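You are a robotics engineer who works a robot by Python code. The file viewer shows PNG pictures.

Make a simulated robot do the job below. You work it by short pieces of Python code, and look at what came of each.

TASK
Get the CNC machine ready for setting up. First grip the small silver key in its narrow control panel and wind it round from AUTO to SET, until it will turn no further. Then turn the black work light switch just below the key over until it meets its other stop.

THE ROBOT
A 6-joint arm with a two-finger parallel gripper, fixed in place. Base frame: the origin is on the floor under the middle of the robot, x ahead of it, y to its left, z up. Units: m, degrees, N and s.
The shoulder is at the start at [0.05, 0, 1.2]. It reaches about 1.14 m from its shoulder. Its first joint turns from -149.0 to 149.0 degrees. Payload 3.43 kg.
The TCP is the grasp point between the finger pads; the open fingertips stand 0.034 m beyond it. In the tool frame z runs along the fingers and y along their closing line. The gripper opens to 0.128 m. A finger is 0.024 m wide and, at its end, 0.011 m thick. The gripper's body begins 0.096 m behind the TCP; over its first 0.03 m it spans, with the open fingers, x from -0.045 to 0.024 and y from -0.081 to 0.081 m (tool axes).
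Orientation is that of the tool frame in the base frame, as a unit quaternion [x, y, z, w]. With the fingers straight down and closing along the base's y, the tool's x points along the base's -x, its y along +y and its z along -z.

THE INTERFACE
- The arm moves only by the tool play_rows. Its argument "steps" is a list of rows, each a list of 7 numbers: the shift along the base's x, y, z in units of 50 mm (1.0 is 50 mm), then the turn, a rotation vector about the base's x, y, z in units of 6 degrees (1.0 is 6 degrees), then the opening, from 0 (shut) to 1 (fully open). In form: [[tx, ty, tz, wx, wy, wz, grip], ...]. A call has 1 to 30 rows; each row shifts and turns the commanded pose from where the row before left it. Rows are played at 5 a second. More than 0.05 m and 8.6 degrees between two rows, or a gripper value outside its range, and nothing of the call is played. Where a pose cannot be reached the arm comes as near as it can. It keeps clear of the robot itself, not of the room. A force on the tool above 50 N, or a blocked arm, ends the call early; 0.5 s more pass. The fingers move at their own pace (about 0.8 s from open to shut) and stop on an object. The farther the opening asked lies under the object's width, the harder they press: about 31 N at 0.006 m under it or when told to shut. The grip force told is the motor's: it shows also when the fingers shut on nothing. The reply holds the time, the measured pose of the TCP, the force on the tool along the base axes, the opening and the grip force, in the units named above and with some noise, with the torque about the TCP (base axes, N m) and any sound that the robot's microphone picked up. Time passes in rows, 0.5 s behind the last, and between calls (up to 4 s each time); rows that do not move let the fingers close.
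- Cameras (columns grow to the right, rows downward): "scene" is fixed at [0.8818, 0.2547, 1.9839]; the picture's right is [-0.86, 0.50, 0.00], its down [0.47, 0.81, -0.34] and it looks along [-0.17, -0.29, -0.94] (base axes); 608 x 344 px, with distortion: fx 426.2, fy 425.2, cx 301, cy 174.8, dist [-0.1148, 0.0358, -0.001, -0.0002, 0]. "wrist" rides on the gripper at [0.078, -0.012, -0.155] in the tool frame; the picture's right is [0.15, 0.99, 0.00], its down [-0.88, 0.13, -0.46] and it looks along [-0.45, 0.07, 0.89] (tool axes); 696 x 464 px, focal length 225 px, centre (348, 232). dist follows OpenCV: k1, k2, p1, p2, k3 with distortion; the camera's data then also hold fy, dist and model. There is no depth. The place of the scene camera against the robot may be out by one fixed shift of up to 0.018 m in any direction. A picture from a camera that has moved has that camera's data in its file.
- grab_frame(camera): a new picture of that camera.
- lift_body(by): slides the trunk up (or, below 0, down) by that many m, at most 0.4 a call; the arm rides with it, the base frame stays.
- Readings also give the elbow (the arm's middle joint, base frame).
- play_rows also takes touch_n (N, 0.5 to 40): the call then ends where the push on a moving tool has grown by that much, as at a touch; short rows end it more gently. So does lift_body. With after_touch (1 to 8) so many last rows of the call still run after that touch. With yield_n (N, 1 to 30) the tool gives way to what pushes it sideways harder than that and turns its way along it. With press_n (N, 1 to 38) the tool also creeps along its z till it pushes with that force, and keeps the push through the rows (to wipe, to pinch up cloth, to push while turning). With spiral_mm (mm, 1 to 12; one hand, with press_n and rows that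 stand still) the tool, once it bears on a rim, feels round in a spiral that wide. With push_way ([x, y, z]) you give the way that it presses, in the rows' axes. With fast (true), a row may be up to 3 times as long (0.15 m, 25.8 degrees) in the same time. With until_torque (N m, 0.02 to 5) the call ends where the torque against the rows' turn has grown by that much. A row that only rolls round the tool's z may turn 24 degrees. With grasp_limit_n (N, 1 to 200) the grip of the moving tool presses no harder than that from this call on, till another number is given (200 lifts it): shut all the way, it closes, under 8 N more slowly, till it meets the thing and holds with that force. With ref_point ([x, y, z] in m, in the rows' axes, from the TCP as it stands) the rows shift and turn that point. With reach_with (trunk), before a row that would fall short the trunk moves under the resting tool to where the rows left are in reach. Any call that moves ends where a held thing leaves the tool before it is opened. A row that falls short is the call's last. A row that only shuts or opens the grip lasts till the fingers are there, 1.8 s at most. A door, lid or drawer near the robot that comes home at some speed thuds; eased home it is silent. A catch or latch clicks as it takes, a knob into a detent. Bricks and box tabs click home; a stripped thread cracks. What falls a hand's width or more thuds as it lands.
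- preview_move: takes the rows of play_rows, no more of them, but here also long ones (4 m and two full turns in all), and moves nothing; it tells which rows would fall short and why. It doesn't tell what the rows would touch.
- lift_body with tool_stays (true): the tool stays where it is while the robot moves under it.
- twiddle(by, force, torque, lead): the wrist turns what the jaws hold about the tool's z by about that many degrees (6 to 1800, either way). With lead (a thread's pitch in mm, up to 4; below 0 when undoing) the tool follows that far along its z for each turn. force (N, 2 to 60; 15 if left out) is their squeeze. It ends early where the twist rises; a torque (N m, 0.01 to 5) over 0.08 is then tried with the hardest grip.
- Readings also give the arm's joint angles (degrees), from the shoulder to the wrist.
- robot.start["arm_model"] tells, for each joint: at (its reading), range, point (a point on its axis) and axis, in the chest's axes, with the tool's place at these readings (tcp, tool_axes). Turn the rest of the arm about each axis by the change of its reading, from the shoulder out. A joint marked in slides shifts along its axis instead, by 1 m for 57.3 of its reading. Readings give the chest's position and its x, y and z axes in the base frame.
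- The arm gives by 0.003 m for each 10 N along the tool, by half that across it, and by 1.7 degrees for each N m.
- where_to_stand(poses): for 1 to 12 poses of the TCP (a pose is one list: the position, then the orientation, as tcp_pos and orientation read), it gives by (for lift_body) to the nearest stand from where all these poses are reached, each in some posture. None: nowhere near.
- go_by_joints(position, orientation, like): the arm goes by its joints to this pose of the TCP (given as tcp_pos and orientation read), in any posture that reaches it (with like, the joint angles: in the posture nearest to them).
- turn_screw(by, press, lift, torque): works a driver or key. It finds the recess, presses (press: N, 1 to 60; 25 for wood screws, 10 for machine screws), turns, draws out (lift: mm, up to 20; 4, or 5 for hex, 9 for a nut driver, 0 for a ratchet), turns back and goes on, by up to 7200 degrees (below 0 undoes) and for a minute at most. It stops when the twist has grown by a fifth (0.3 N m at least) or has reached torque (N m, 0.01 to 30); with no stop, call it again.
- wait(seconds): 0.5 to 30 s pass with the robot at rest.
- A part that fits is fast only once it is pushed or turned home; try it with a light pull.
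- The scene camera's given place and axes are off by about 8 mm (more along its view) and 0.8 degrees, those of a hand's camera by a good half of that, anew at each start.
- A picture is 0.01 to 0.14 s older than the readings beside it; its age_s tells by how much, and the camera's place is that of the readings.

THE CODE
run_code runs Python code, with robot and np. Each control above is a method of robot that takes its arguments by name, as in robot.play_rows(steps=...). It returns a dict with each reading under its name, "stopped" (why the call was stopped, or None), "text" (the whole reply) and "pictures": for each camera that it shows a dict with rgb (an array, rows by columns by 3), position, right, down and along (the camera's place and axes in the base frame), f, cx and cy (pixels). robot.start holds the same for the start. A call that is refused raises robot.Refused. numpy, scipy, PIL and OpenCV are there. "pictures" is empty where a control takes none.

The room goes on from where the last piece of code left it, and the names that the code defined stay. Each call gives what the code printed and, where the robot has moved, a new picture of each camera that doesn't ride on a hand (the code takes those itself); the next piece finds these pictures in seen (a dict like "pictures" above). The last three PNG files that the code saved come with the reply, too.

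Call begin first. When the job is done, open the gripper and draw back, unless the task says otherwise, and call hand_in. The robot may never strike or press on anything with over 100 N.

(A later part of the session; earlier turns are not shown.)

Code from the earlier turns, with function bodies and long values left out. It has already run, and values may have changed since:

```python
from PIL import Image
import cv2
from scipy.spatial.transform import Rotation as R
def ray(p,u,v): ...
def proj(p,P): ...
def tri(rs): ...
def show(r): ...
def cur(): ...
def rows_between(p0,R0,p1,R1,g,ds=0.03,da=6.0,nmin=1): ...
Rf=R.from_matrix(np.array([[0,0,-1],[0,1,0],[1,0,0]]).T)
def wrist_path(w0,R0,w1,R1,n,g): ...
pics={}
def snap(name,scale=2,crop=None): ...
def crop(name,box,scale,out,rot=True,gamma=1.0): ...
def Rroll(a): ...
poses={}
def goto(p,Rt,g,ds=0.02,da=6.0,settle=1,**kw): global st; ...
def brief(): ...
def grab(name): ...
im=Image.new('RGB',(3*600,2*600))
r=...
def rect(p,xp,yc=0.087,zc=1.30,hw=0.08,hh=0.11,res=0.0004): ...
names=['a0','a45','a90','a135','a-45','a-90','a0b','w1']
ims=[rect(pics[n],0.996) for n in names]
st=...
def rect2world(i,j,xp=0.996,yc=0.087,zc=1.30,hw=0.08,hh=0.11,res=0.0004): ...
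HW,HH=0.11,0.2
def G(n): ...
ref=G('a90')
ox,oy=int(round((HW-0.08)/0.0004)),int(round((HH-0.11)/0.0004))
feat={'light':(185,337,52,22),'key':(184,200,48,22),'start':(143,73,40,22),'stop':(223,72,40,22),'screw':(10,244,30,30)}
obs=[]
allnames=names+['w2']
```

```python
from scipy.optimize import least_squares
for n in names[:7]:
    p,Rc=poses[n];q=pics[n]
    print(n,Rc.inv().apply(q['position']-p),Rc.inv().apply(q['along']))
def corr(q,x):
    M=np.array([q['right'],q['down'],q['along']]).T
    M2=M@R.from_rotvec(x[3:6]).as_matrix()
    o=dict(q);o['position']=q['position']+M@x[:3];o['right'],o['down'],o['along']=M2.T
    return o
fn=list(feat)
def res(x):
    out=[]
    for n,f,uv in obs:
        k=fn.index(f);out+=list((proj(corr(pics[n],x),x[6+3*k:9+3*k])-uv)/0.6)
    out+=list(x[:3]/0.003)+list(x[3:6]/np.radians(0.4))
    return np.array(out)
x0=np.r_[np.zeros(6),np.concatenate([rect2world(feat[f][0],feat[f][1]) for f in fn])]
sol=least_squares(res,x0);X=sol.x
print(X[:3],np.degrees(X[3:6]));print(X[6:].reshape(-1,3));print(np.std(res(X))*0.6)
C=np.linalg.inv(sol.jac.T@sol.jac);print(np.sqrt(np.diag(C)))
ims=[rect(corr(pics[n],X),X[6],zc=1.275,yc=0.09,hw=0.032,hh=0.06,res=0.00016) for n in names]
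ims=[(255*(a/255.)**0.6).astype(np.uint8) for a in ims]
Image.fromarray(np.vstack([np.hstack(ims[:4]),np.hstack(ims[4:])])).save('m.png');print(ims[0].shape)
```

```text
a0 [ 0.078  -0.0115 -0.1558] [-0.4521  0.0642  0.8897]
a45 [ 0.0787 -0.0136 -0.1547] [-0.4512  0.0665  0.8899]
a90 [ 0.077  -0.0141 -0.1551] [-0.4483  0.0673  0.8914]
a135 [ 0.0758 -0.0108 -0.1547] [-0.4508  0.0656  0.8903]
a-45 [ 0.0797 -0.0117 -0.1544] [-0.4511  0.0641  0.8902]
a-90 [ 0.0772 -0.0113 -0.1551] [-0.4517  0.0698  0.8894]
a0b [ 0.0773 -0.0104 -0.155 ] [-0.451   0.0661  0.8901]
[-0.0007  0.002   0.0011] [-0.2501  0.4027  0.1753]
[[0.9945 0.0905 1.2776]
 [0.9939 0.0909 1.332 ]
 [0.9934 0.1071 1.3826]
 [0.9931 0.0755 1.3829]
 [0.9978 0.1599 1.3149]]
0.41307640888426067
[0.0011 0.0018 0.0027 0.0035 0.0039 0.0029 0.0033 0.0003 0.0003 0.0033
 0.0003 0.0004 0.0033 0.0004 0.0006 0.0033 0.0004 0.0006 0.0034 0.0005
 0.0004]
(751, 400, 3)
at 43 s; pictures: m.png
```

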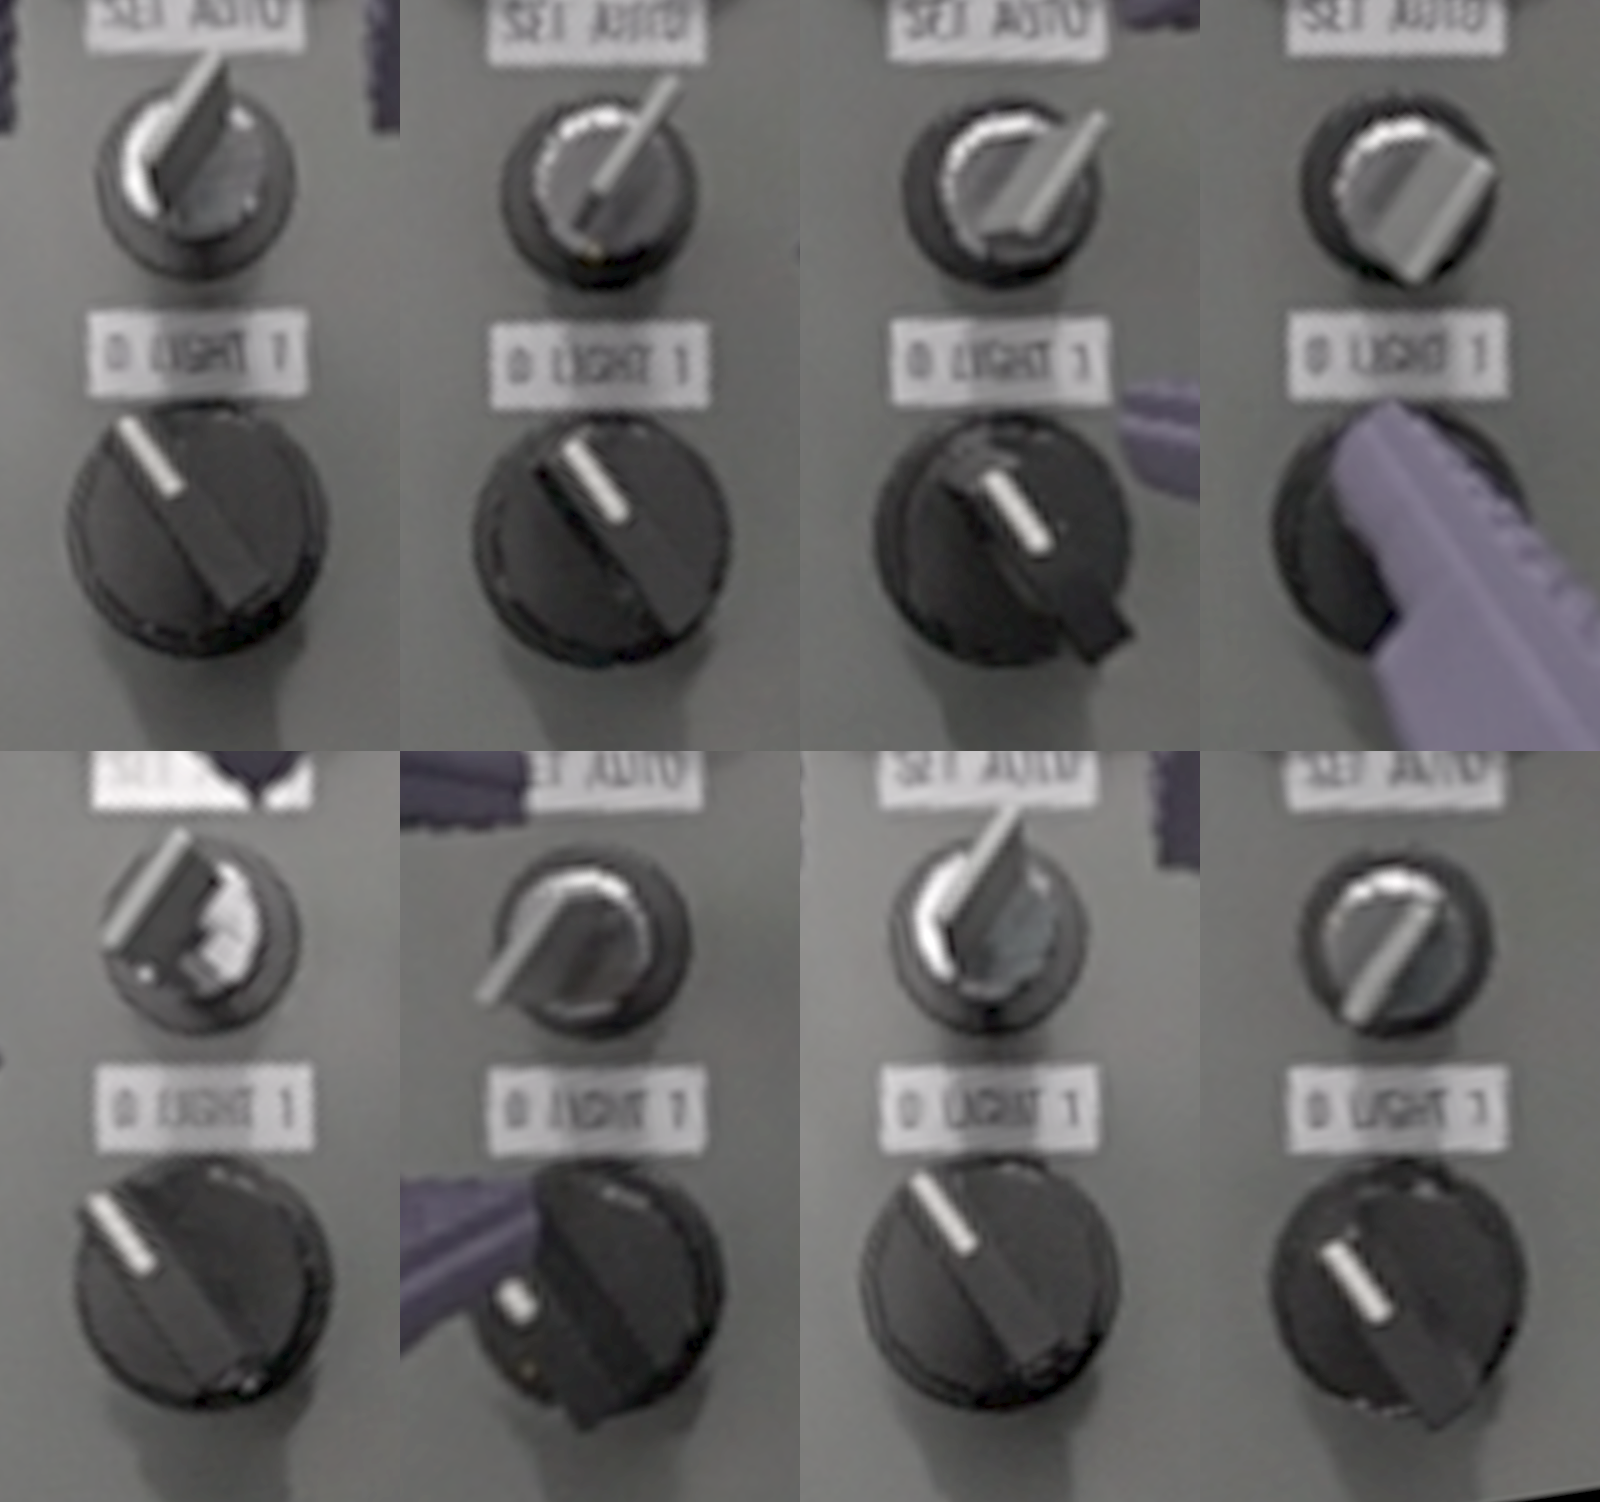

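```python
xp=X[6]
D={'a0':dict(kt=(215,55),kb=(153,163),mt=(125,422),mb=(174,492),lab=(197,354),kc=(196,183),lc=(198,530)),
'a45':dict(kt=(273,80),kb=(196,190),mt=(170,446),mb=(220,517),lab=(199,366),kc=(199,195),lc=(203,540)),
'a90':dict(kt=(301,115),kb=(228,230),mt=(192,478),mb=(243,548),lab=(200,362),kc=(202,192),lc=(203,539),tail=(313,650)),
'a135':dict(kt=(290,166),kb=(215,278),lab=(197,356),kc=(200,188)),
'a-45':dict(kt=(183,82),kb=(108,192),mt=(96,447),mb=(149,517),lab=(205,357),kc=(203,187),lc=(204,533)),
'a-90':dict(kb=(84,249),lab=(197,360),kc=(193,191)),
'a0b':dict(kt=(212,59),kb=(146,167),mt=(120,427),mb=(168,499),lab=(190,358),kc=(189,187),lc=(190,533)),
'w1':dict(kt=(228,154),kb=(152,267),mt=(132,496),mb=(183,566),lab=(197,358),kc=(197,191),lc=(198,535),tail=(259,662))}
labm=np.mean([d['lab'] for d in D.values()],0)
PT={}
for f in ['kt','kb','mt','mb','kc','lc','tail','lab']:
    rs=[]
    for n,d in D.items():
        if f in d:
            ij=np.array(d[f])-np.array(d['lab'])+labm
            P=rect2world(*ij,xp=xp,yc=0.09,zc=1.275,hw=0.032,hh=0.06,res=0.00016)
            o=corr(pics[n],X)['position'];rs.append((o,(P-o)/np.linalg.norm(P-o)))
    PT[f],e=tri(rs);print(f,PT[f],np.round(np.array(e)*1000,1))
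for a,b in [('kt','kb'),('mt','mb')]:
    d=PT[a]-PT[b];print(a,(PT[a]+PT[b])/2,np.linalg.norm(d),np.degrees(np.arctan2(-d[1],d[2])))
# hypothesis: camera rides rigidly on the TCP reading
def fromtcp(n):
    p,Rc=poses[n];q=dict(pics[n])
    al=np.array([-0.4508,0.0662,0.8902]);al/=np.linalg.norm(al);ri=np.array([0.1452,0.9894,0]);ri-=al*(ri@al);ri/=np.linalg.norm(ri)
    q['position']=p+Rc.apply([0.078,-0.012,-0.155]);q['along']=Rc.apply(al);q['right']=Rc.apply(ri);q['down']=Rc.apply(np.cross(al,ri));return q
for mode in (0,1):
    def res2(x):
        out=[]
        for n,f,uv in obs:
            if n[0]!='a':continue
            k=fn.index(f);out+=list((proj(corr(fromtcp(n) if mode else pics[n],x),x[6+3*k:9+3*k])-uv)/0.6)
        return np.array(out+list(x[:3]/0.003)+list(x[3:6]/np.radians(0.4)))
    s=least_squares(res2,x0);print(mode,np.std(s.fun)*0.6,s.x[:3],np.degrees(s.x[3:6]),s.x[6:9])
```

```text
kt [0.9604 0.0852 1.3128] [0.7 0.2 0.3 0.5 0.1 0.3 0.6]
kb [0.9596 0.0954 1.2972] [1.  0.7 0.3 0.1 0.3 0.5 0.7 0.5]
mt [0.9658 0.099  1.2621] [0.1 0.1 0.3 0.1 0.1 0.2]
mb [0.9659 0.0917 1.2519] [0.2 0.1 0.2 0.3 0.3 0.2]
kc [0.993  0.0904 1.3046] [0.1 0.2 0.1 0.2 0.1 0.2 0.1 0.2]
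lc [0.9932 0.0902 1.2495] [0.2 0.3 0.1 0.1 0.1 0.1]
tail [0.9701 0.0803 1.2364] [0. 0.]
lab [0.9945 0.0904 1.2776] [0. 0. 0. 0. 0. 0. 0. 0.]
kt [0.96   0.0903 1.305 ] 0.01866661235299544 33.08018666825149
mt [0.9659 0.0953 1.257 ] 0.01245486906306844 -35.512641223472215
0 0.43525365222533463 [ 0.0009 -0.0005 -0.0002] [ 0.2091  0.0992 -0.0239] [1.0129 0.0907 1.2762]
1 0.4702598571942032 [ 0.002  -0.0008 -0.0007] [ 0.0187 -0.0241 -0.0933] [1.0137 0.0912 1.2772]
at 43 s; pictures: none, as the robot has not moved
```

```python
KEY=np.array([0.960,0.0904,1.3047]);LS=np.array([0.966,0.0902,1.2495])
def fine(p,Rt,g,n=2,tol=0.0004,**kw):
    for i in range(n):
        p0,R0=cur()
        if np.linalg.norm(p0-p)<tol and np.degrees((Rt*R0.inv()).magnitude())<0.3: break
        goto(p,Rt,g,settle=2,**kw)
def view(name,out=None,box=(278,140,418,280),sc=7,gamma=0.65,marks=()):
    q=grab(name);a=(255*(q['rgb']/255.)**gamma).astype(np.uint8)
    im=np.array(Image.fromarray(a).crop(box).resize(((box[2]-box[0])*sc,(box[3]-box[1])*sc),Image.BICUBIC))
    qc=corr(q,X)
    for P,c in marks:
        u,v=proj(qc,P);cv2.circle(im,(int((u+.5-box[0])*sc),int((v+.5-box[1])*sc)),3,c,-1)
    Image.fromarray(im).save((out or name)+'.png')
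def tipmarks():
    p,Rc=cur();w=st['grip_width']/2
    return [(p+Rc.apply([a,b,0.034]),(0,255,0)) for a in (-0.012,0.012) for b in (-w,w)]
goto([0.90,KEY[1],KEY[2]],Rroll(34),0.14,touch_n=5);brief()
goto([0.916,KEY[1],KEY[2]],Rroll(34),0.14,ds=0.005,touch_n=3);brief()
fine(np.array([0.916,KEY[1],KEY[2]]),Rroll(34),0.14);brief()
view('k1',marks=tipmarks()+[(PT['kt'],(255,0,0)),(PT['kb'],(255,0,0)),(PT['kc'],(255,255,0))])
```

```text
t 45.2 p [0.9008 0.0914 1.3046] rot [34.4  0.1  0. ] F [-0.4, 0.0, -0.2] T [-0.01, 0.0, -0.03] w 0.018 gf 0.0 
t 46.4 p [0.9143 0.0904 1.3062] rot [33.9 -0.2  0.1] F [-0.4, 0.3, 0.9] T [-0.01, -0.02, -0.01] w 0.018 gf 0.0 
t 47.7 p [0.916  0.0896 1.3047] rot [34.   0.2 -0.1] F [0.7, -0.6, 0.6] T [-0.01, -0.01, -0.02] w 0.018 gf 0.1
at 48 s; pictures: scene, k1.png
```

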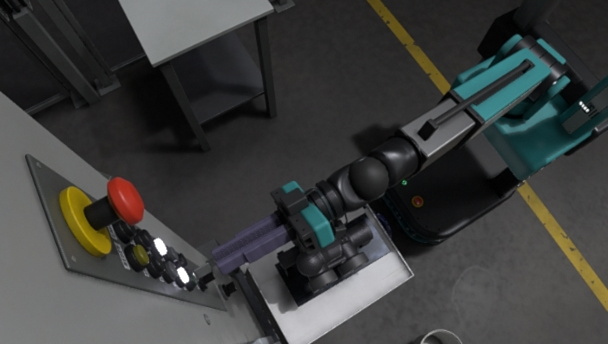

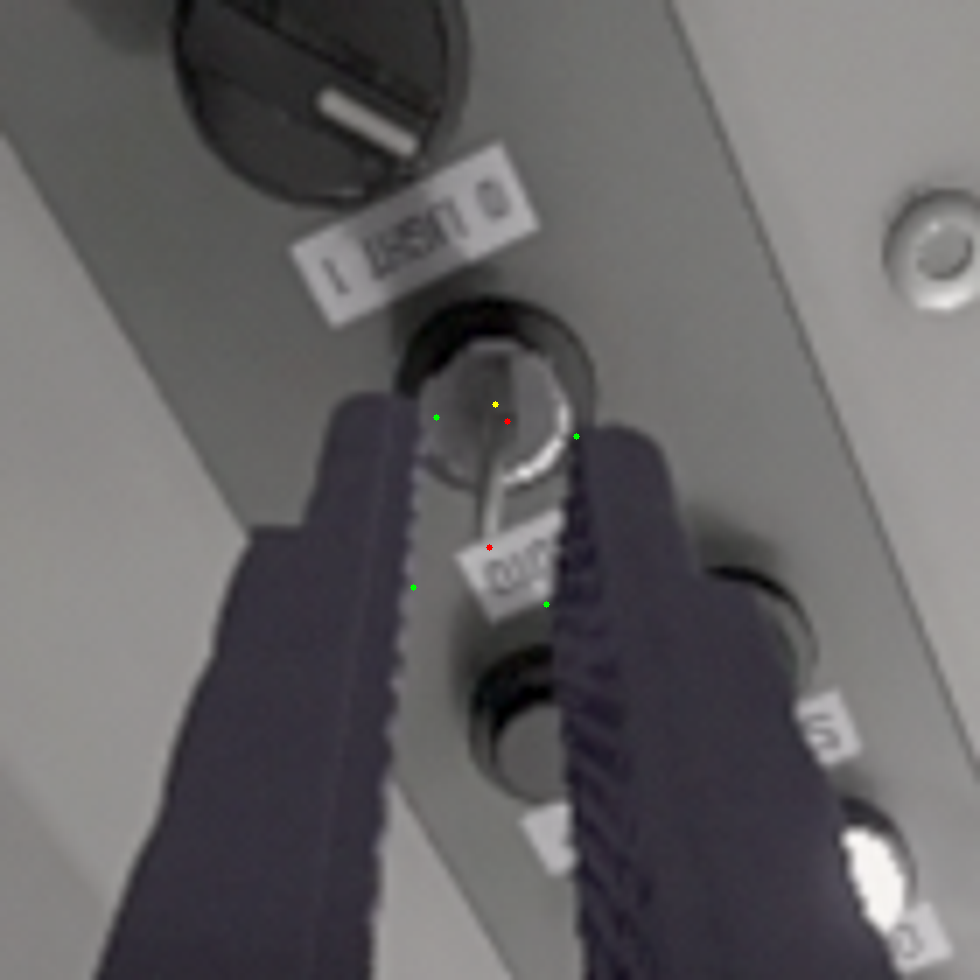

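```python
goto([0.944,KEY[1],KEY[2]],Rroll(34),0.14,ds=0.003,touch_n=3,settle=2);brief()
view('k2',marks=tipmarks()+[(PT['kt'],(255,0,0)),(PT['kb'],(255,0,0)),(PT['kc'],(255,255,0))])
show(st)
```

```text
t 50.3 p [0.9451 0.0924 1.3037] rot [33.9  0.1  0. ] F [-0.4, -1.0, 0.5] T [0.02, 0.0, -0.01] w 0.018 gf 0.1 
time: 50.3
tcp_pos: [0.9451, 0.0924, 1.3037]
orientation: [0.206, 0.677, 0.206, 0.676]
wrist_force: [-0.4, -1.0, 0.5]
mean force: [-0.01, 0.16, 0.08]
torque: [0.02, 0.0, -0.01]
grip_width: 0.018
gripper_force: 0.1
joint angles: [-8.1, 109.8, 0.0, 10.1, -22.6, -21.3, 55.1]
elbow: [0.6033, 0.0792, 1.2683]
joints allow a turn about the tool's z of: [110.0, -230.0]
trunk travel left (down, up): [-0.545, 0.165]
chest position: [0.0001, 0.0012, 1.0703]
chest axes: [[1.0, 0.0, 0.0001], [0.0, 1.0, 0.0], [-0.0001, 0.0, 1.0]]
at 50 s; pictures: scene, k2.png
```

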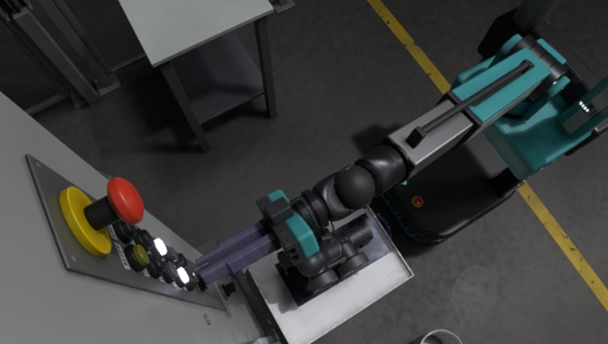

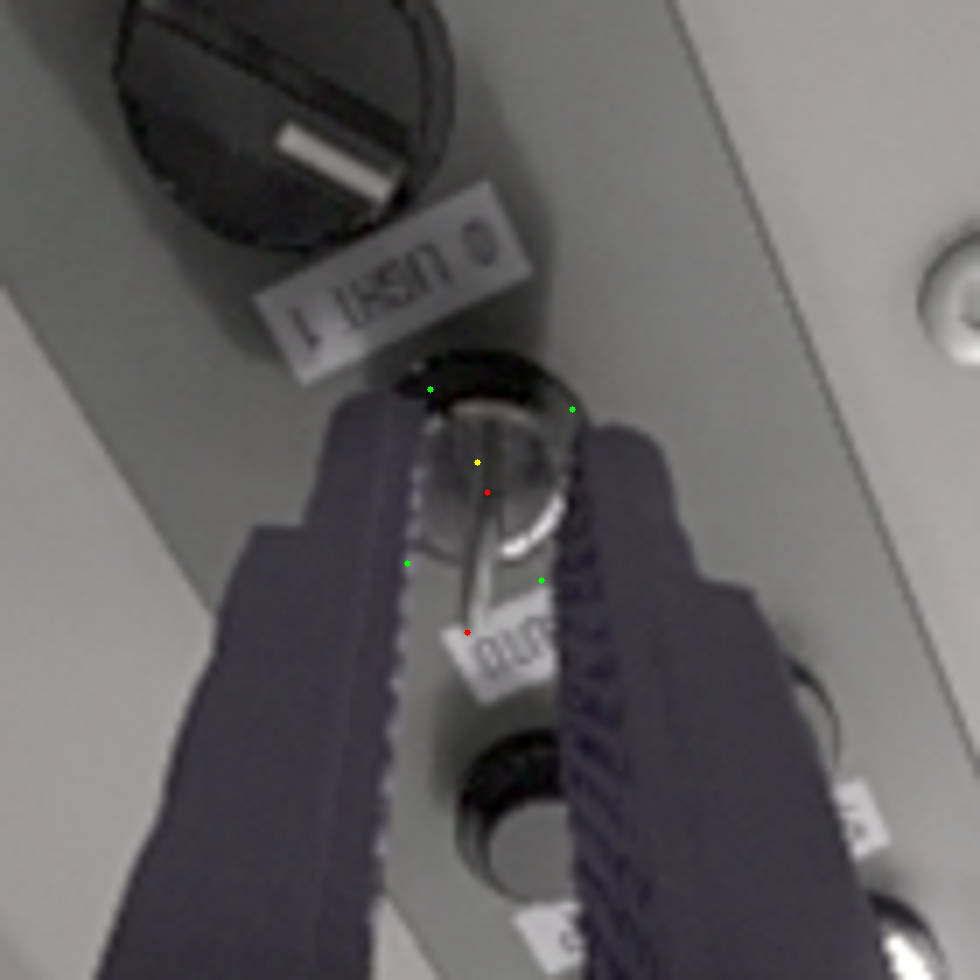

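```python
st=robot.play_rows(steps=[[0,0,0,0,0,0,0.0]]+[[0,0,0,0,0,0,0.0]]*3);show(st)
st=robot.wait(seconds=0.6);show(st)
view('k3')
```

```text
time: 51.7
tcp_pos: [0.944, 0.0916, 1.3046]
orientation: [0.204, 0.675, 0.205, 0.678]
wrist_force: [0.1, -1.1, -0.6]
mean force: [-0.12, -0.29, -0.07]
torque: [0.04, -0.09, -0.22]
grip_width: 0.0029
gripper_force: 31.2
joint angles: [-8.1, 109.6, 0.0, 10.0, -23.5, -21.0, 55.8]
elbow: [0.6048, 0.079, 1.2693]
joints allow a turn about the tool's z of: [110.0, -230.0]
trunk travel left (down, up): [-0.545, 0.165]
chest position: [0.0002, 0.0012, 1.0703]
chest axes: [[1.0, 0.0, 0.0], [0.0, 1.0, 0.0], [0.0, 0.0, 1.0]]
time: 52.3
tcp_pos: [0.944, 0.0916, 1.3046]
orientation: [0.204, 0.675, 0.205, 0.678]
wrist_force: [-0.4, -1.1, 0.3]
mean force: [-0.46, -0.56, -0.13]
torque: [0.11, -0.04, -0.21]
grip_width: 0.0029
gripper_force: 31.1
joint angles: [-8.1, 109.6, 0.0, 10.0, -23.5, -21.0, 55.8]
elbow: [0.6048, 0.079, 1.2693]
trunk travel left (down, up): [-0.545, 0.165]
chest position: [0.0002, 0.0012, 1.0703]
chest axes: [[1.0, 0.0, 0.0], [0.0, 1.0, 0.0], [0.0, 0.0, 1.0]]
at 52 s; pictures: scene, k3.png
```

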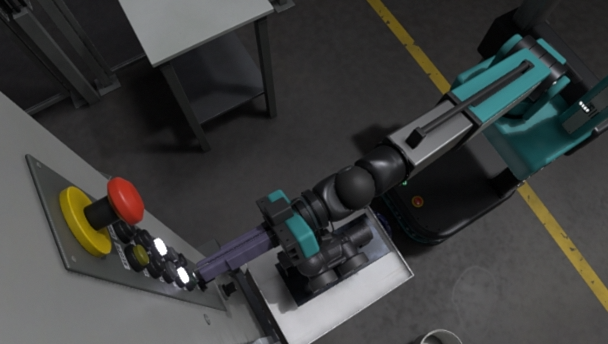

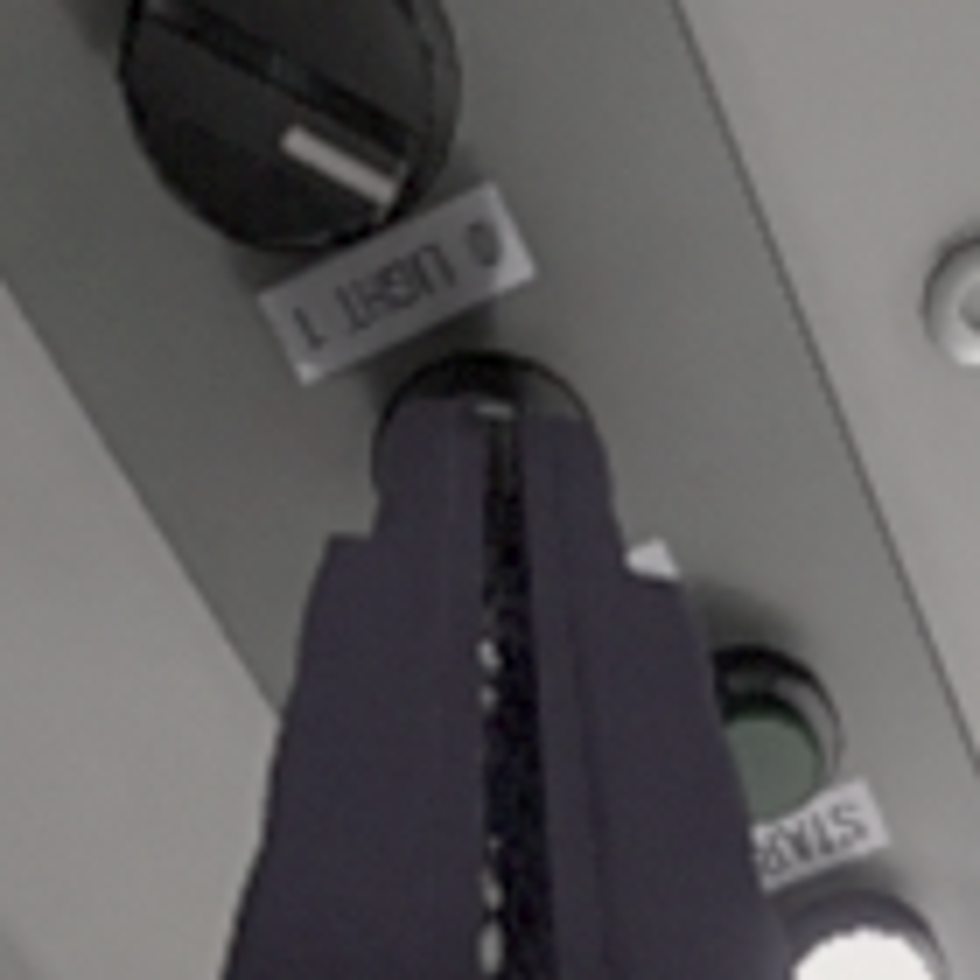

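```python
def extra():
    keys=('time','tcp_pos','orientation','wrist_force','torque','grip_width','gripper_force','joint angles','elbow','joints allow','trunk','chest','mean force')
    return [l for l in st['text'].split('\n') if not l.startswith(keys)]
def turn(total,step,g,lim,**kw):
    global st
    n=int(round(abs(total)/step));s=np.sign(total)*step
    for i in range(n):
        st=robot.play_rows(steps=[[0,0,0,s/2/6,0,0,g]]*2,until_torque=lim,**kw);brief()
        if extra():print('   ',extra())
        if st['stopped'] or abs(st['torque'][0])>lim+0.1 or np.linalg.norm(st['wrist_force'])>15: break
turn(-40,5,0.0,0.3)
view('k4')
```

```text
t 53.0 p [0.944  0.0915 1.3046] rot [29.3 -0.2  0. ] F [-0.2, -0.4, 0.1] T [0.06, 0.03, 0.02] w 0.0029 gf 30.9 
t 53.6 p [0.944  0.0914 1.3045] rot [23.8 -0.3  0. ] F [0.5, -0.2, -0.1] T [0.0, -0.13, -0.04] w 0.0029 gf 30.8 
t 54.3 p [0.944  0.0913 1.3044] rot [19.2 -0.3  0. ] F [0.4, -2.8, 0.6] T [0.01, -0.26, -0.12] w 0.0029 gf 31.1 
t 55.0 p [0.944  0.0911 1.3044] rot [13.7 -0.3 -0.1] F [2.2, -1.0, 1.7] T [-0.02, 0.22, 0.12] w 0.0029 gf 30.3 
t 55.6 p [0.9443 0.0899 1.304 ] rot [ 9.1 -0.3  0. ] F [1.3, -3.2, -0.1] T [0.02, 0.03, 0.03] w 0.0029 gf 30.7 
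t 56.4 p [0.9443 0.0897 1.3039] rot [ 3.6 -0.3 -0.2] F [1.9, -4.1, 1.1] T [0.0, -0.04, 0.0] w 0.0029 gf 31.3 
t 57.0 p [0.9443 0.0896 1.3039] rot [-0.8 -0.3  0. ] F [0.6, -2.1, 0.1] T [0.03, -0.13, 0.07] w 0.0029 gf 30.6 
t 57.9 p [0.9443 0.0894 1.304 ] rot [-6.2 -0.3 -0.1] F [1.8, -3.4, 0.3] T [0.0, 0.02, 0.07] w 0.0029 gf 31.3
at 58 s; pictures: scene, k4.png
```

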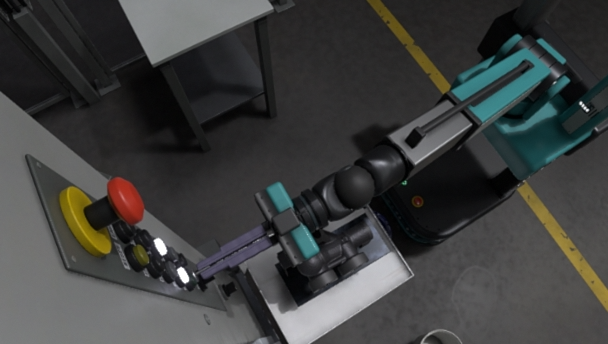

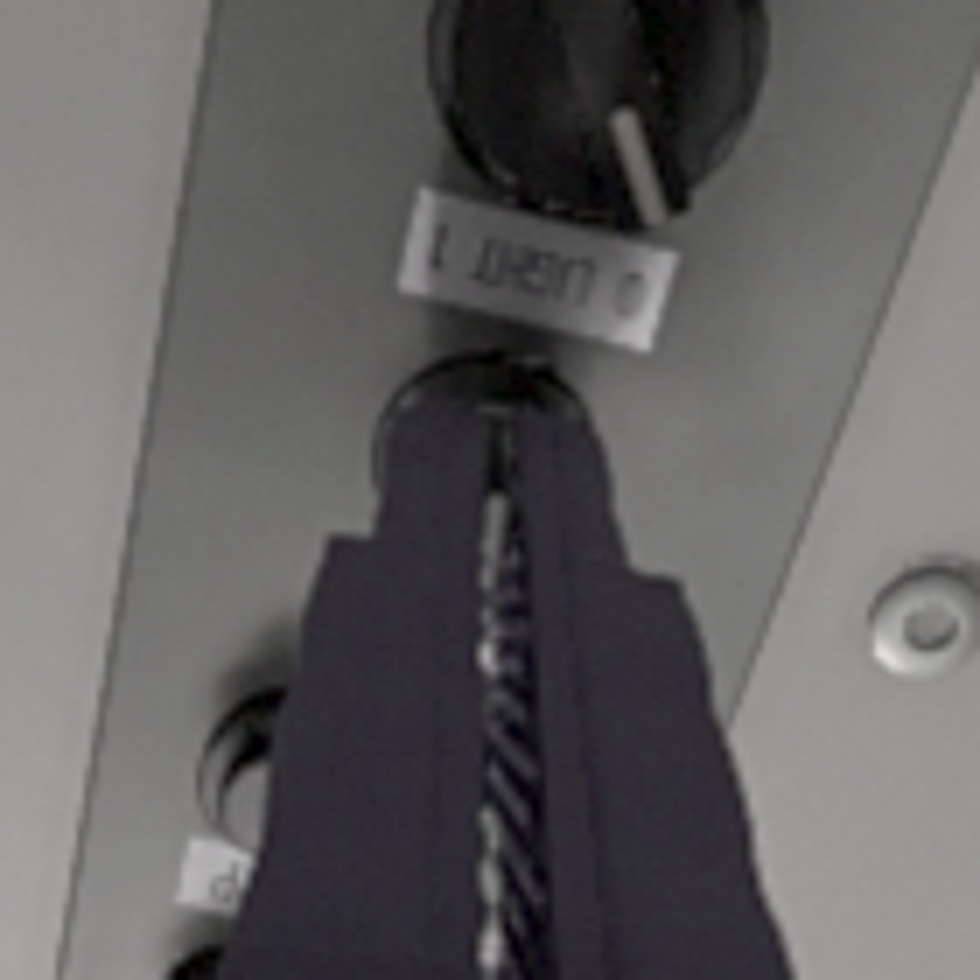

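```python
def turn2(total,step,g,lim,**kw):
    global st
    n=int(round(abs(total)/step));s=np.sign(total)*step
    for i in range(n):
        st=robot.play_rows(steps=[[0,0,0,s/2/6,0,0,g]]*2,until_torque=lim,**kw);brief()
        if extra():print('   ',extra())
        if st['stopped'] or -np.sign(s)*st['torque'][0]>lim or np.linalg.norm(st['wrist_force'])>15: break
turn2(-20,5,0.0,0.2)
if not st['stopped']: turn2(-21,3,0.0,0.2)
view('k5')
```

```text
t 58.8 p [0.9448 0.0904 1.305 ] rot [-11.2  -0.2  -0.2] F [0.8, -3.8, 0.2] T [0.02, -0.12, -0.01] w 0.0029 gf 31.5 
t 59.6 p [0.9448 0.0902 1.305 ] rot [-15.9  -0.3   0.1] F [1.7, -2.9, 0.9] T [0.04, -0.15, 0.05] w 0.0029 gf 30.6 
t 60.3 p [0.9448 0.0901 1.3051] rot [-20.7  -0.2   0. ] F [0.9, -3.1, 1.1] T [0.03, 0.08, 0.04] w 0.0029 gf 30.9 
t 60.9 p [0.9448 0.09   1.3051] rot [-25.7  -0.2   0.1] F [1.4, -3.7, 2.1] T [0.0, 0.09, -0.05] w 0.0029 gf 31.3 
t 61.6 p [0.9448 0.0899 1.3052] rot [-29.   -0.2   0. ] F [0.6, -2.9, -0.2] T [-0.03, -0.21, 0.04] w 0.0029 gf 31.0 
t 62.2 p [0.9454 0.0891 1.305 ] rot [-32.   -0.2   0. ] F [2.7, -5.6, 0.6] T [-0.04, -0.15, 0.05] w 0.0029 gf 30.7 
t 62.8 p [0.9454 0.089  1.3051] rot [-34.9  -0.2   0. ] F [0.2, -4.3, 0.5] T [0.01, -0.19, 0.07] w 0.0029 gf 31.0 
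    ['heard: click']
t 63.5 p [0.9454 0.089  1.3051] rot [-35.1  -0.2   0.2] F [-0.7, -3.4, -0.1] T [0.06, -0.03, 0.05] w 0.0029 gf 31.0 stopped in row 2: the torque grew by the amount asked; the commanded pose is now the measured one
    ['stopped in row 2: the torque grew by the amount asked; the commanded pose is now the measured one']
at 64 s; pictures: scene, k5.png
```

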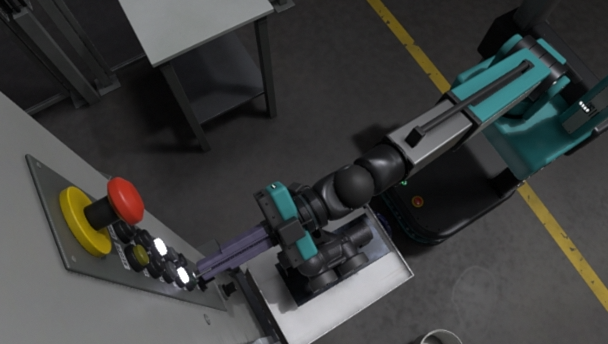

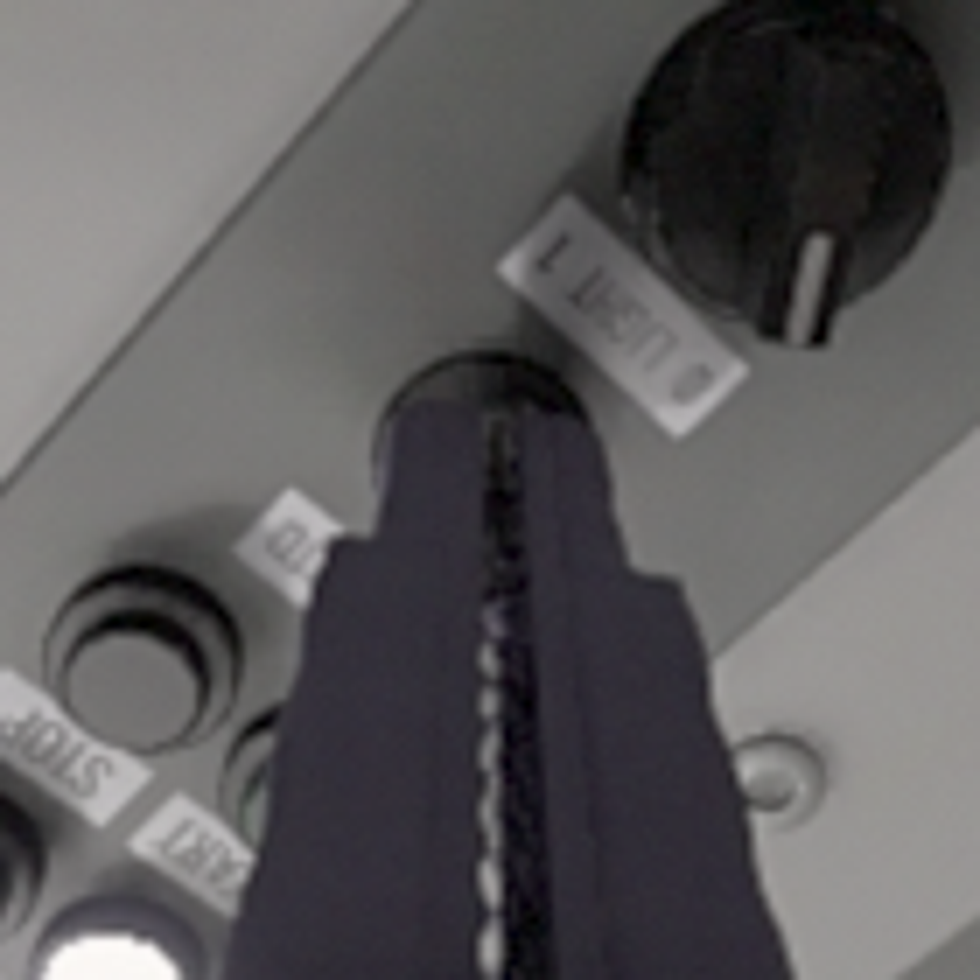

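```python
for i in range(4):
    st=robot.play_rows(steps=[[0,0,0,-0.4/6,0,0,0.0]]*2,until_torque=0.3);brief()
    if extra():print('   ',extra())
    if st['stopped'] or st['torque'][0]>0.28: break
```

```text
t 64.0 p [0.9454 0.089  1.3051] rot [-35.1  -0.2   0.2] F [0.0, -2.2, 0.2] T [0.32, 0.0, 0.03] w 0.0029 gf 31.3
at 64 s; pictures: scene
```

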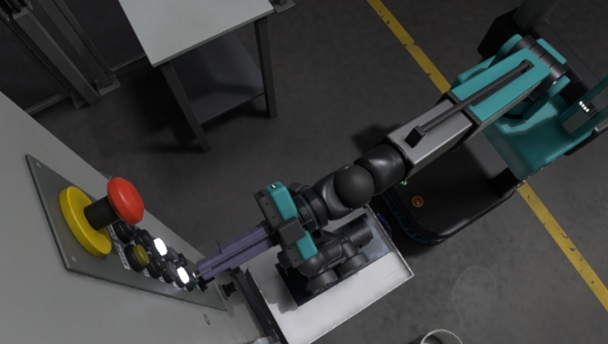

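```python
st=robot.play_rows(steps=[[0,0,0,0.5/6,0,0,0.0],[0,0,0,0,0,0,0.0]]);brief()
st=robot.play_rows(steps=[[0,0,0,0,0,0,0.14]]*4);brief();print(extra())
assert st['grip_width']>0.015
st=robot.play_rows(steps=[[-0.1,0,0,0,0,0,0.14]]*8+[[0,0,0,0,0,0,0.14]]*2,touch_n=4);brief();print(extra())
view('k6')
```

```text
t 64.5 p [0.9454 0.089  1.3051] rot [-35.1  -0.2   0.1] F [0.0, -2.6, -0.5] T [0.31, -0.15, 0.06] w 0.0029 gf 31.0 
t 65.9 p [0.9448 0.091  1.3051] rot [-35.1  -0.2   0.1] F [-0.2, 0.5, -0.2] T [-0.01, 0.04, -0.02] w 0.0182 gf 0.1 
[]
t 68.1 p [0.9041 0.0909 1.304 ] rot [-35.2  -0.2   0.2] F [0.1, -0.2, 0.3] T [0.01, 0.01, -0.04] w 0.0182 gf 0.1 
[]
at 68 s; pictures: scene, k6.png
```

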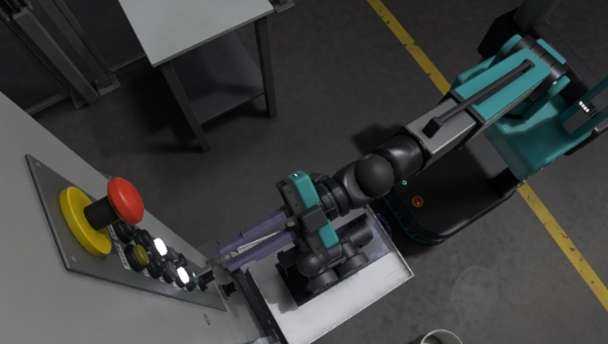

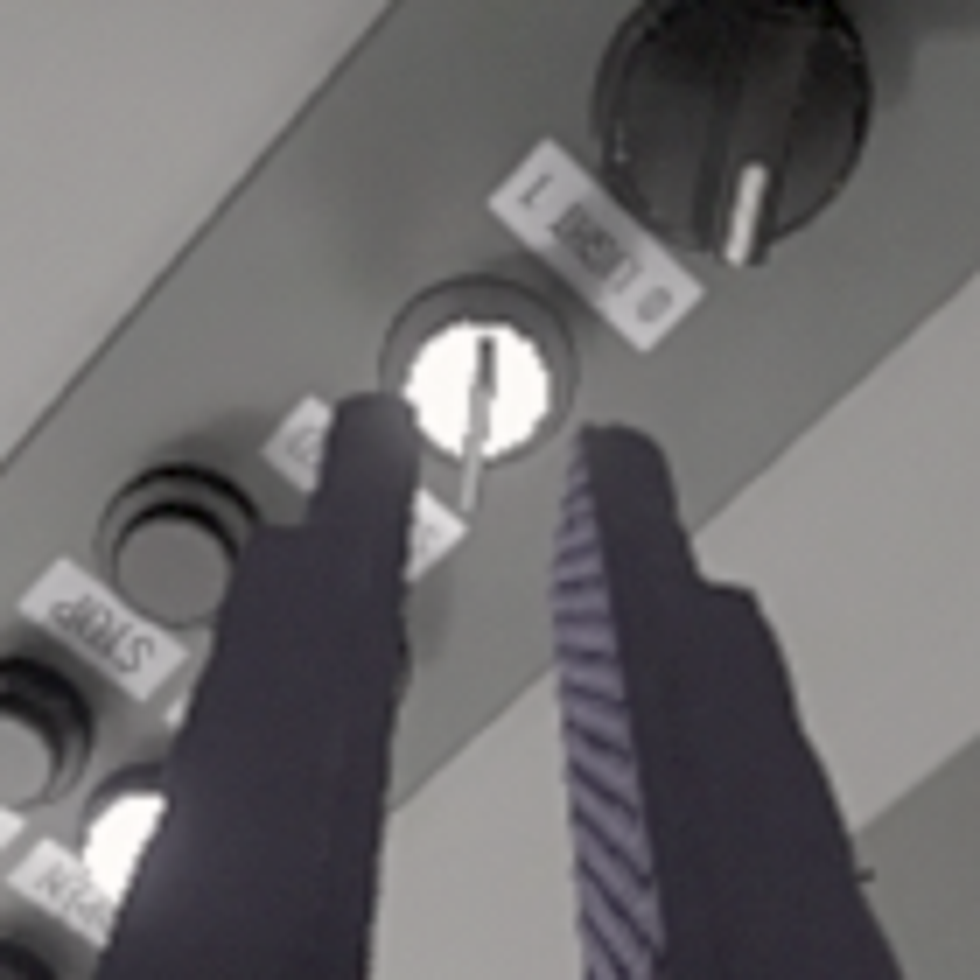

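```python
st=robot.lift_body(by=-0.0545);brief()
goto([0.92,0.0906,1.2497],Rroll(-35),0.22,ds=0.005,touch_n=3,settle=2);brief()
view('l1',marks=tipmarks()+[(PT['mt'],(255,0,0)),(PT['mb'],(255,0,0)),(PT['lc'],(255,255,0))])
```

```text
t 69.4 p [0.9046 0.091  1.2498] rot [-35.1  -0.2   0. ] F [0.1, 0.1, -0.4] T [0.01, -0.02, -0.02] w 0.0182 gf 0.0 
t 70.7 p [0.9182 0.0909 1.2496] rot [-35.4  -0.1   0. ] F [-0.8, -0.3, 0.1] T [-0.01, -0.03, 0.0] w 0.0281 gf 0.1
at 71 s; pictures: scene, l1.png
```

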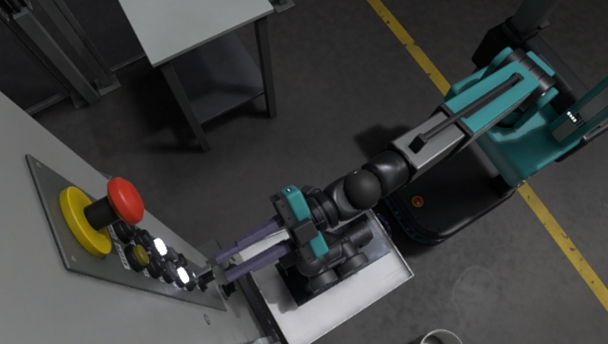

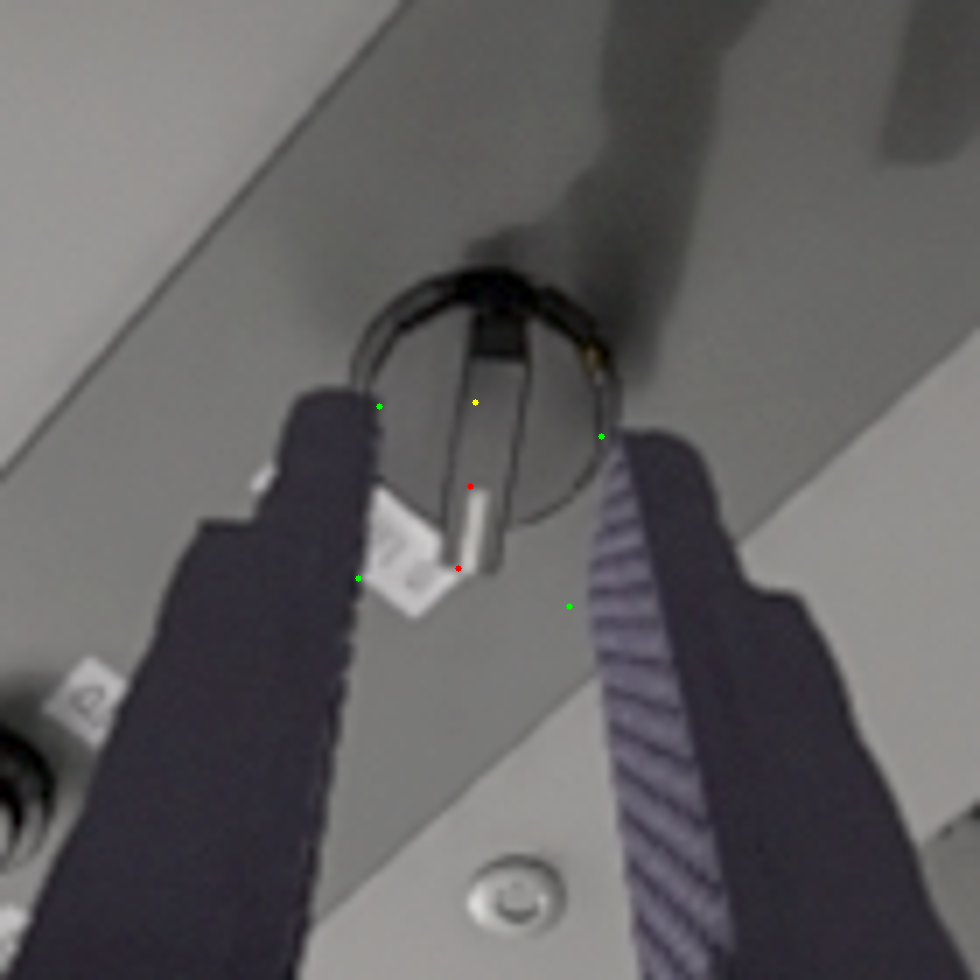

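```python
st=robot.play_rows(steps=[[0.06,0,0,0,0,0,0.22]]*9+[[0,0,0,0,0,0,0.22]]*2,touch_n=3);brief();print(extra())
view('l2',marks=tipmarks()+[(PT['mt'],(255,0,0)),(PT['mb'],(255,0,0)),(PT['lc'],(255,255,0))])
```

```text
t 73.3 p [0.947  0.0901 1.2491] rot [-35.4  -0.1   0. ] F [0.4, -0.1, -0.5] T [-0.01, -0.02, 0.0] w 0.0281 gf 0.0 
[]
at 73 s; pictures: scene, l2.png
```

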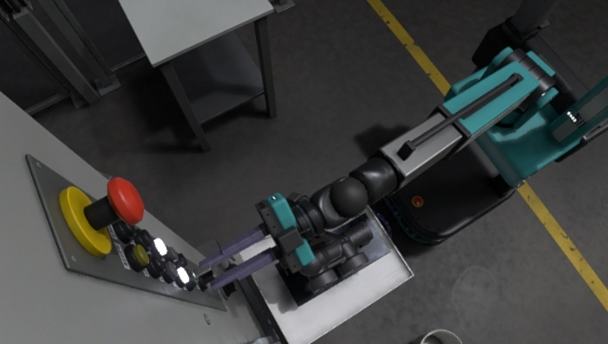

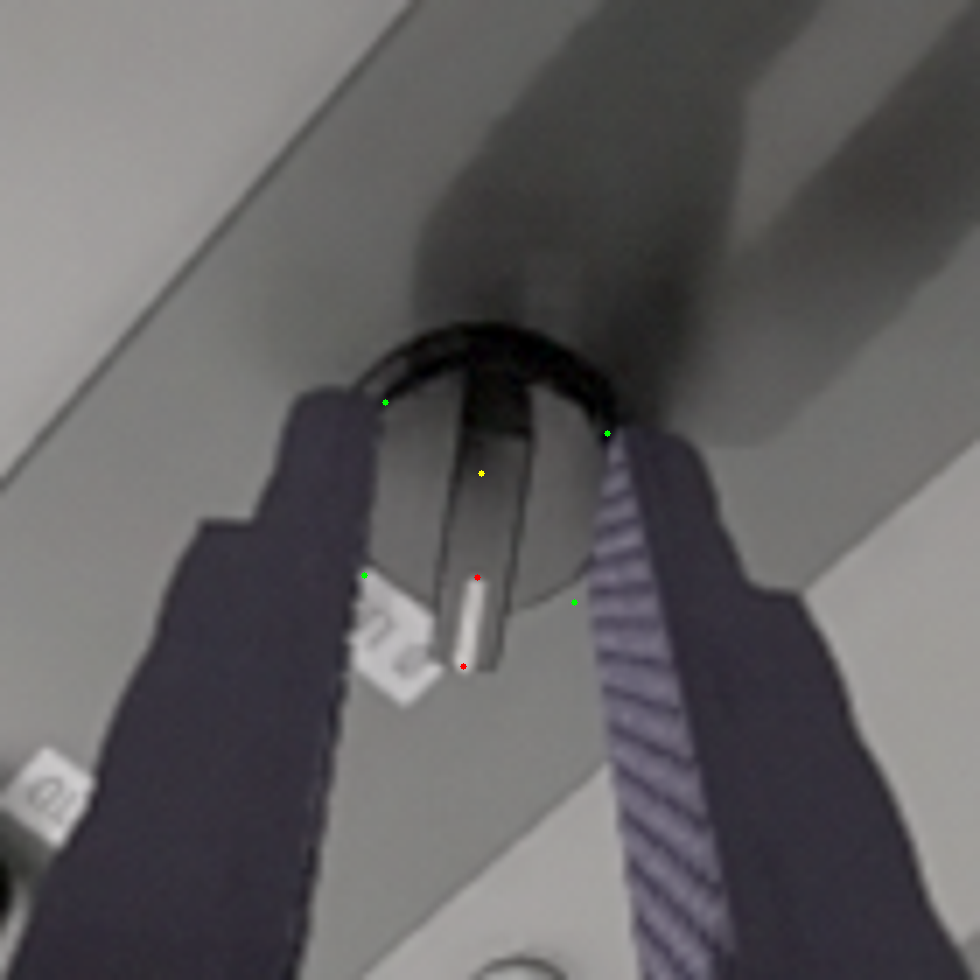

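```python
st=robot.play_rows(steps=[[0,0,0,0,0,0,0.0]]*4);brief();print(extra())
assert 0.004<st['grip_width']<0.015 and np.linalg.norm(st['wrist_force'])<12
turn2(55,5,0.0,0.3)
view('l3')
```

```text
t 74.7 p [0.9469 0.0897 1.2493] rot [-35.2  -0.2  -0.1] F [0.6, -1.9, 0.9] T [0.18, -0.01, -0.18] w 0.009 gf 31.5 
[]
t 75.4 p [0.9469 0.0898 1.2492] rot [-30.8  -0.2   0. ] F [1.5, -3.2, 1.0] T [-0.07, 0.05, -0.07] w 0.009 gf 31.2 
t 76.0 p [0.9469 0.09   1.2491] rot [-25.8  -0.2   0. ] F [0.5, -1.9, 0.1] T [-0.08, -0.1, 0.17] w 0.009 gf 30.8 
t 76.7 p [0.9469 0.0902 1.2491] rot [-20.4  -0.2   0.1] F [1.9, -0.8, -0.3] T [0.02, -0.19, -0.02] w 0.009 gf 30.7 
t 77.4 p [0.9469 0.0903 1.249 ] rot [-15.4  -0.1  -0.2] F [0.5, 0.1, 0.0] T [-0.02, -0.1, 0.06] w 0.009 gf 31.2 
t 78.1 p [0.9469 0.0905 1.249 ] rot [-10.4  -0.2   0. ] F [2.5, -0.8, -0.2] T [-0.01, 0.32, -0.15] w 0.009 gf 31.7 
t 78.8 p [0.9483 0.0911 1.2496] rot [-5.5 -0.2  0. ] F [2.1, -2.0, 0.6] T [0.04, -0.04, -0.07] w 0.009 gf 31.5 
t 79.5 p [0.9483 0.0913 1.2496] rot [-0.6 -0.2  0.1] F [0.5, 1.1, 0.2] T [0.0, -0.23, -0.12] w 0.009 gf 30.9 
t 80.6 p [0.9483 0.0915 1.2496] rot [ 4.5 -0.1 -0.1] F [-0.1, 2.2, -0.8] T [0.0, 0.17, 0.06] w 0.009 gf 30.9 
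    ['heard: click']
t 81.3 p [0.9483 0.0916 1.2497] rot [9.2 0.  0.1] F [-2.0, 2.8, -3.0] T [0.01, 0.08, 0.15] w 0.009 gf 30.6 
t 81.9 p [0.9474 0.0912 1.2494] rot [14.5  0.1  0.1] F [-1.3, 4.0, -2.6] T [-0.01, -0.09, -0.08] w 0.009 gf 31.2 
t 82.6 p [0.9474 0.0913 1.2495] rot [19.5  0.2  0. ] F [-2.4, 4.0, -2.1] T [-0.02, 0.26, 0.04] w 0.009 gf 31.1
at 83 s; pictures: scene, l3.png
```

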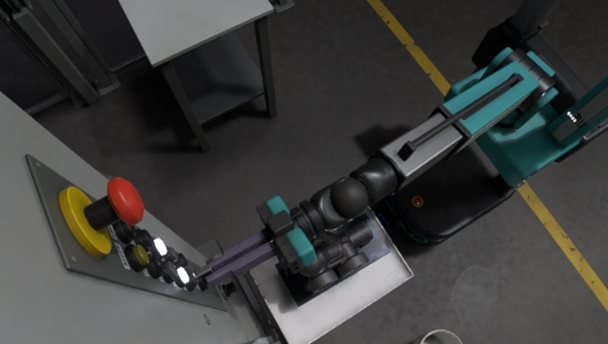

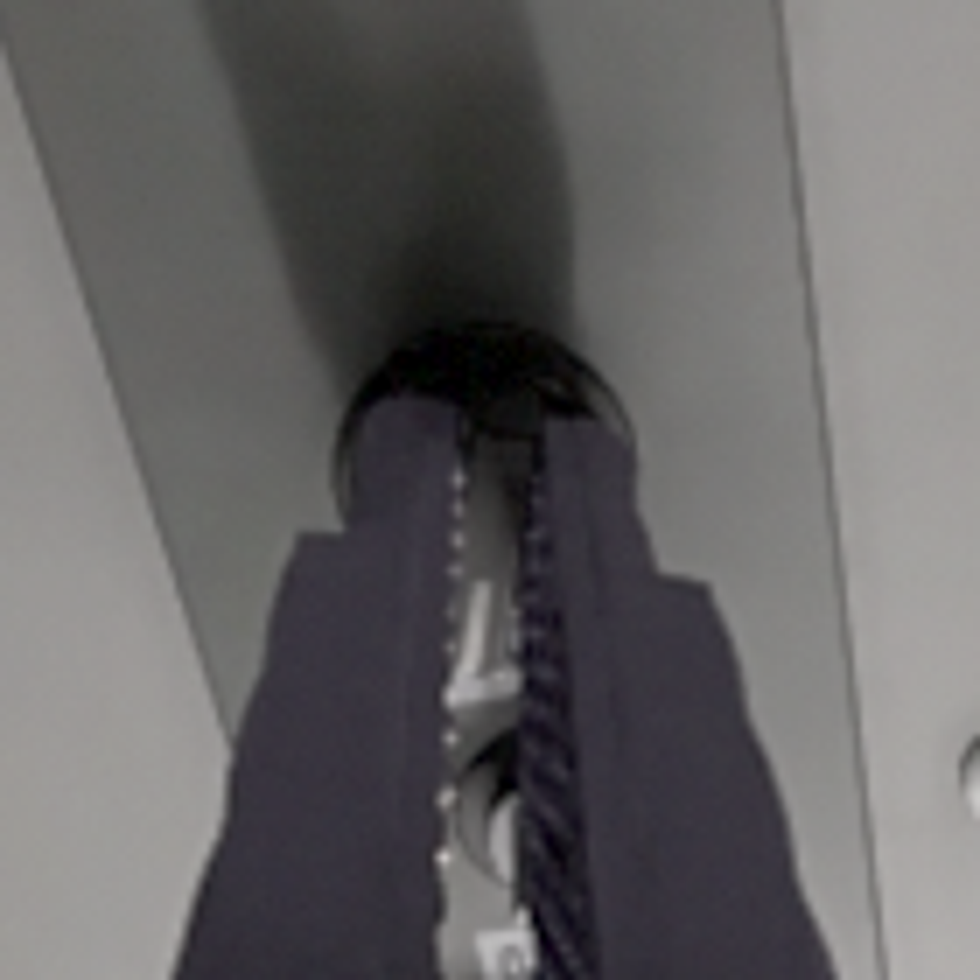

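```python
turn2(12,4,0.0,0.2)
if not st['stopped']: turn2(15,1.5,0.0,0.2)
view('l4')
```

```text
t 83.2 p [0.9474 0.0915 1.2496] rot [23.4  0.2  0.1] F [-1.1, 2.5, 0.0] T [0.01, 0.11, -0.01] w 0.009 gf 31.2 
t 83.8 p [0.9474 0.0916 1.2497] rot [27.2  0.2  0.1] F [-1.6, 3.2, -1.3] T [0.05, 0.06, -0.03] w 0.009 gf 30.6 
t 84.4 p [0.9474 0.0917 1.2497] rot [31.3  0.2  0.3] F [0.1, 3.0, -0.6] T [0.08, 0.07, -0.05] w 0.009 gf 30.8 
t 84.9 p [0.9474 0.0917 1.2498] rot [33.   0.2  0.2] F [-0.5, 4.7, 0.2] T [0.07, -0.21, -0.25] w 0.009 gf 31.2 
t 85.4 p [0.9474 0.0917 1.2498] rot [34.5  0.2  0.2] F [-0.8, 5.3, -0.4] T [0.06, 0.14, -0.05] w 0.009 gf 31.1 
t 86.3 p [0.9475 0.0918 1.2495] rot [35.   0.2  0.1] F [0.4, 1.9, -0.1] T [0.01, 0.01, -0.02] w 0.009 gf 30.8 stopped in row 2: the torque grew by the amount asked; the commanded pose is now the measured one
    ['stopped in row 2: the torque grew by the amount asked; the commanded pose is now the measured one']
at 86 s; pictures: scene, l4.png
```

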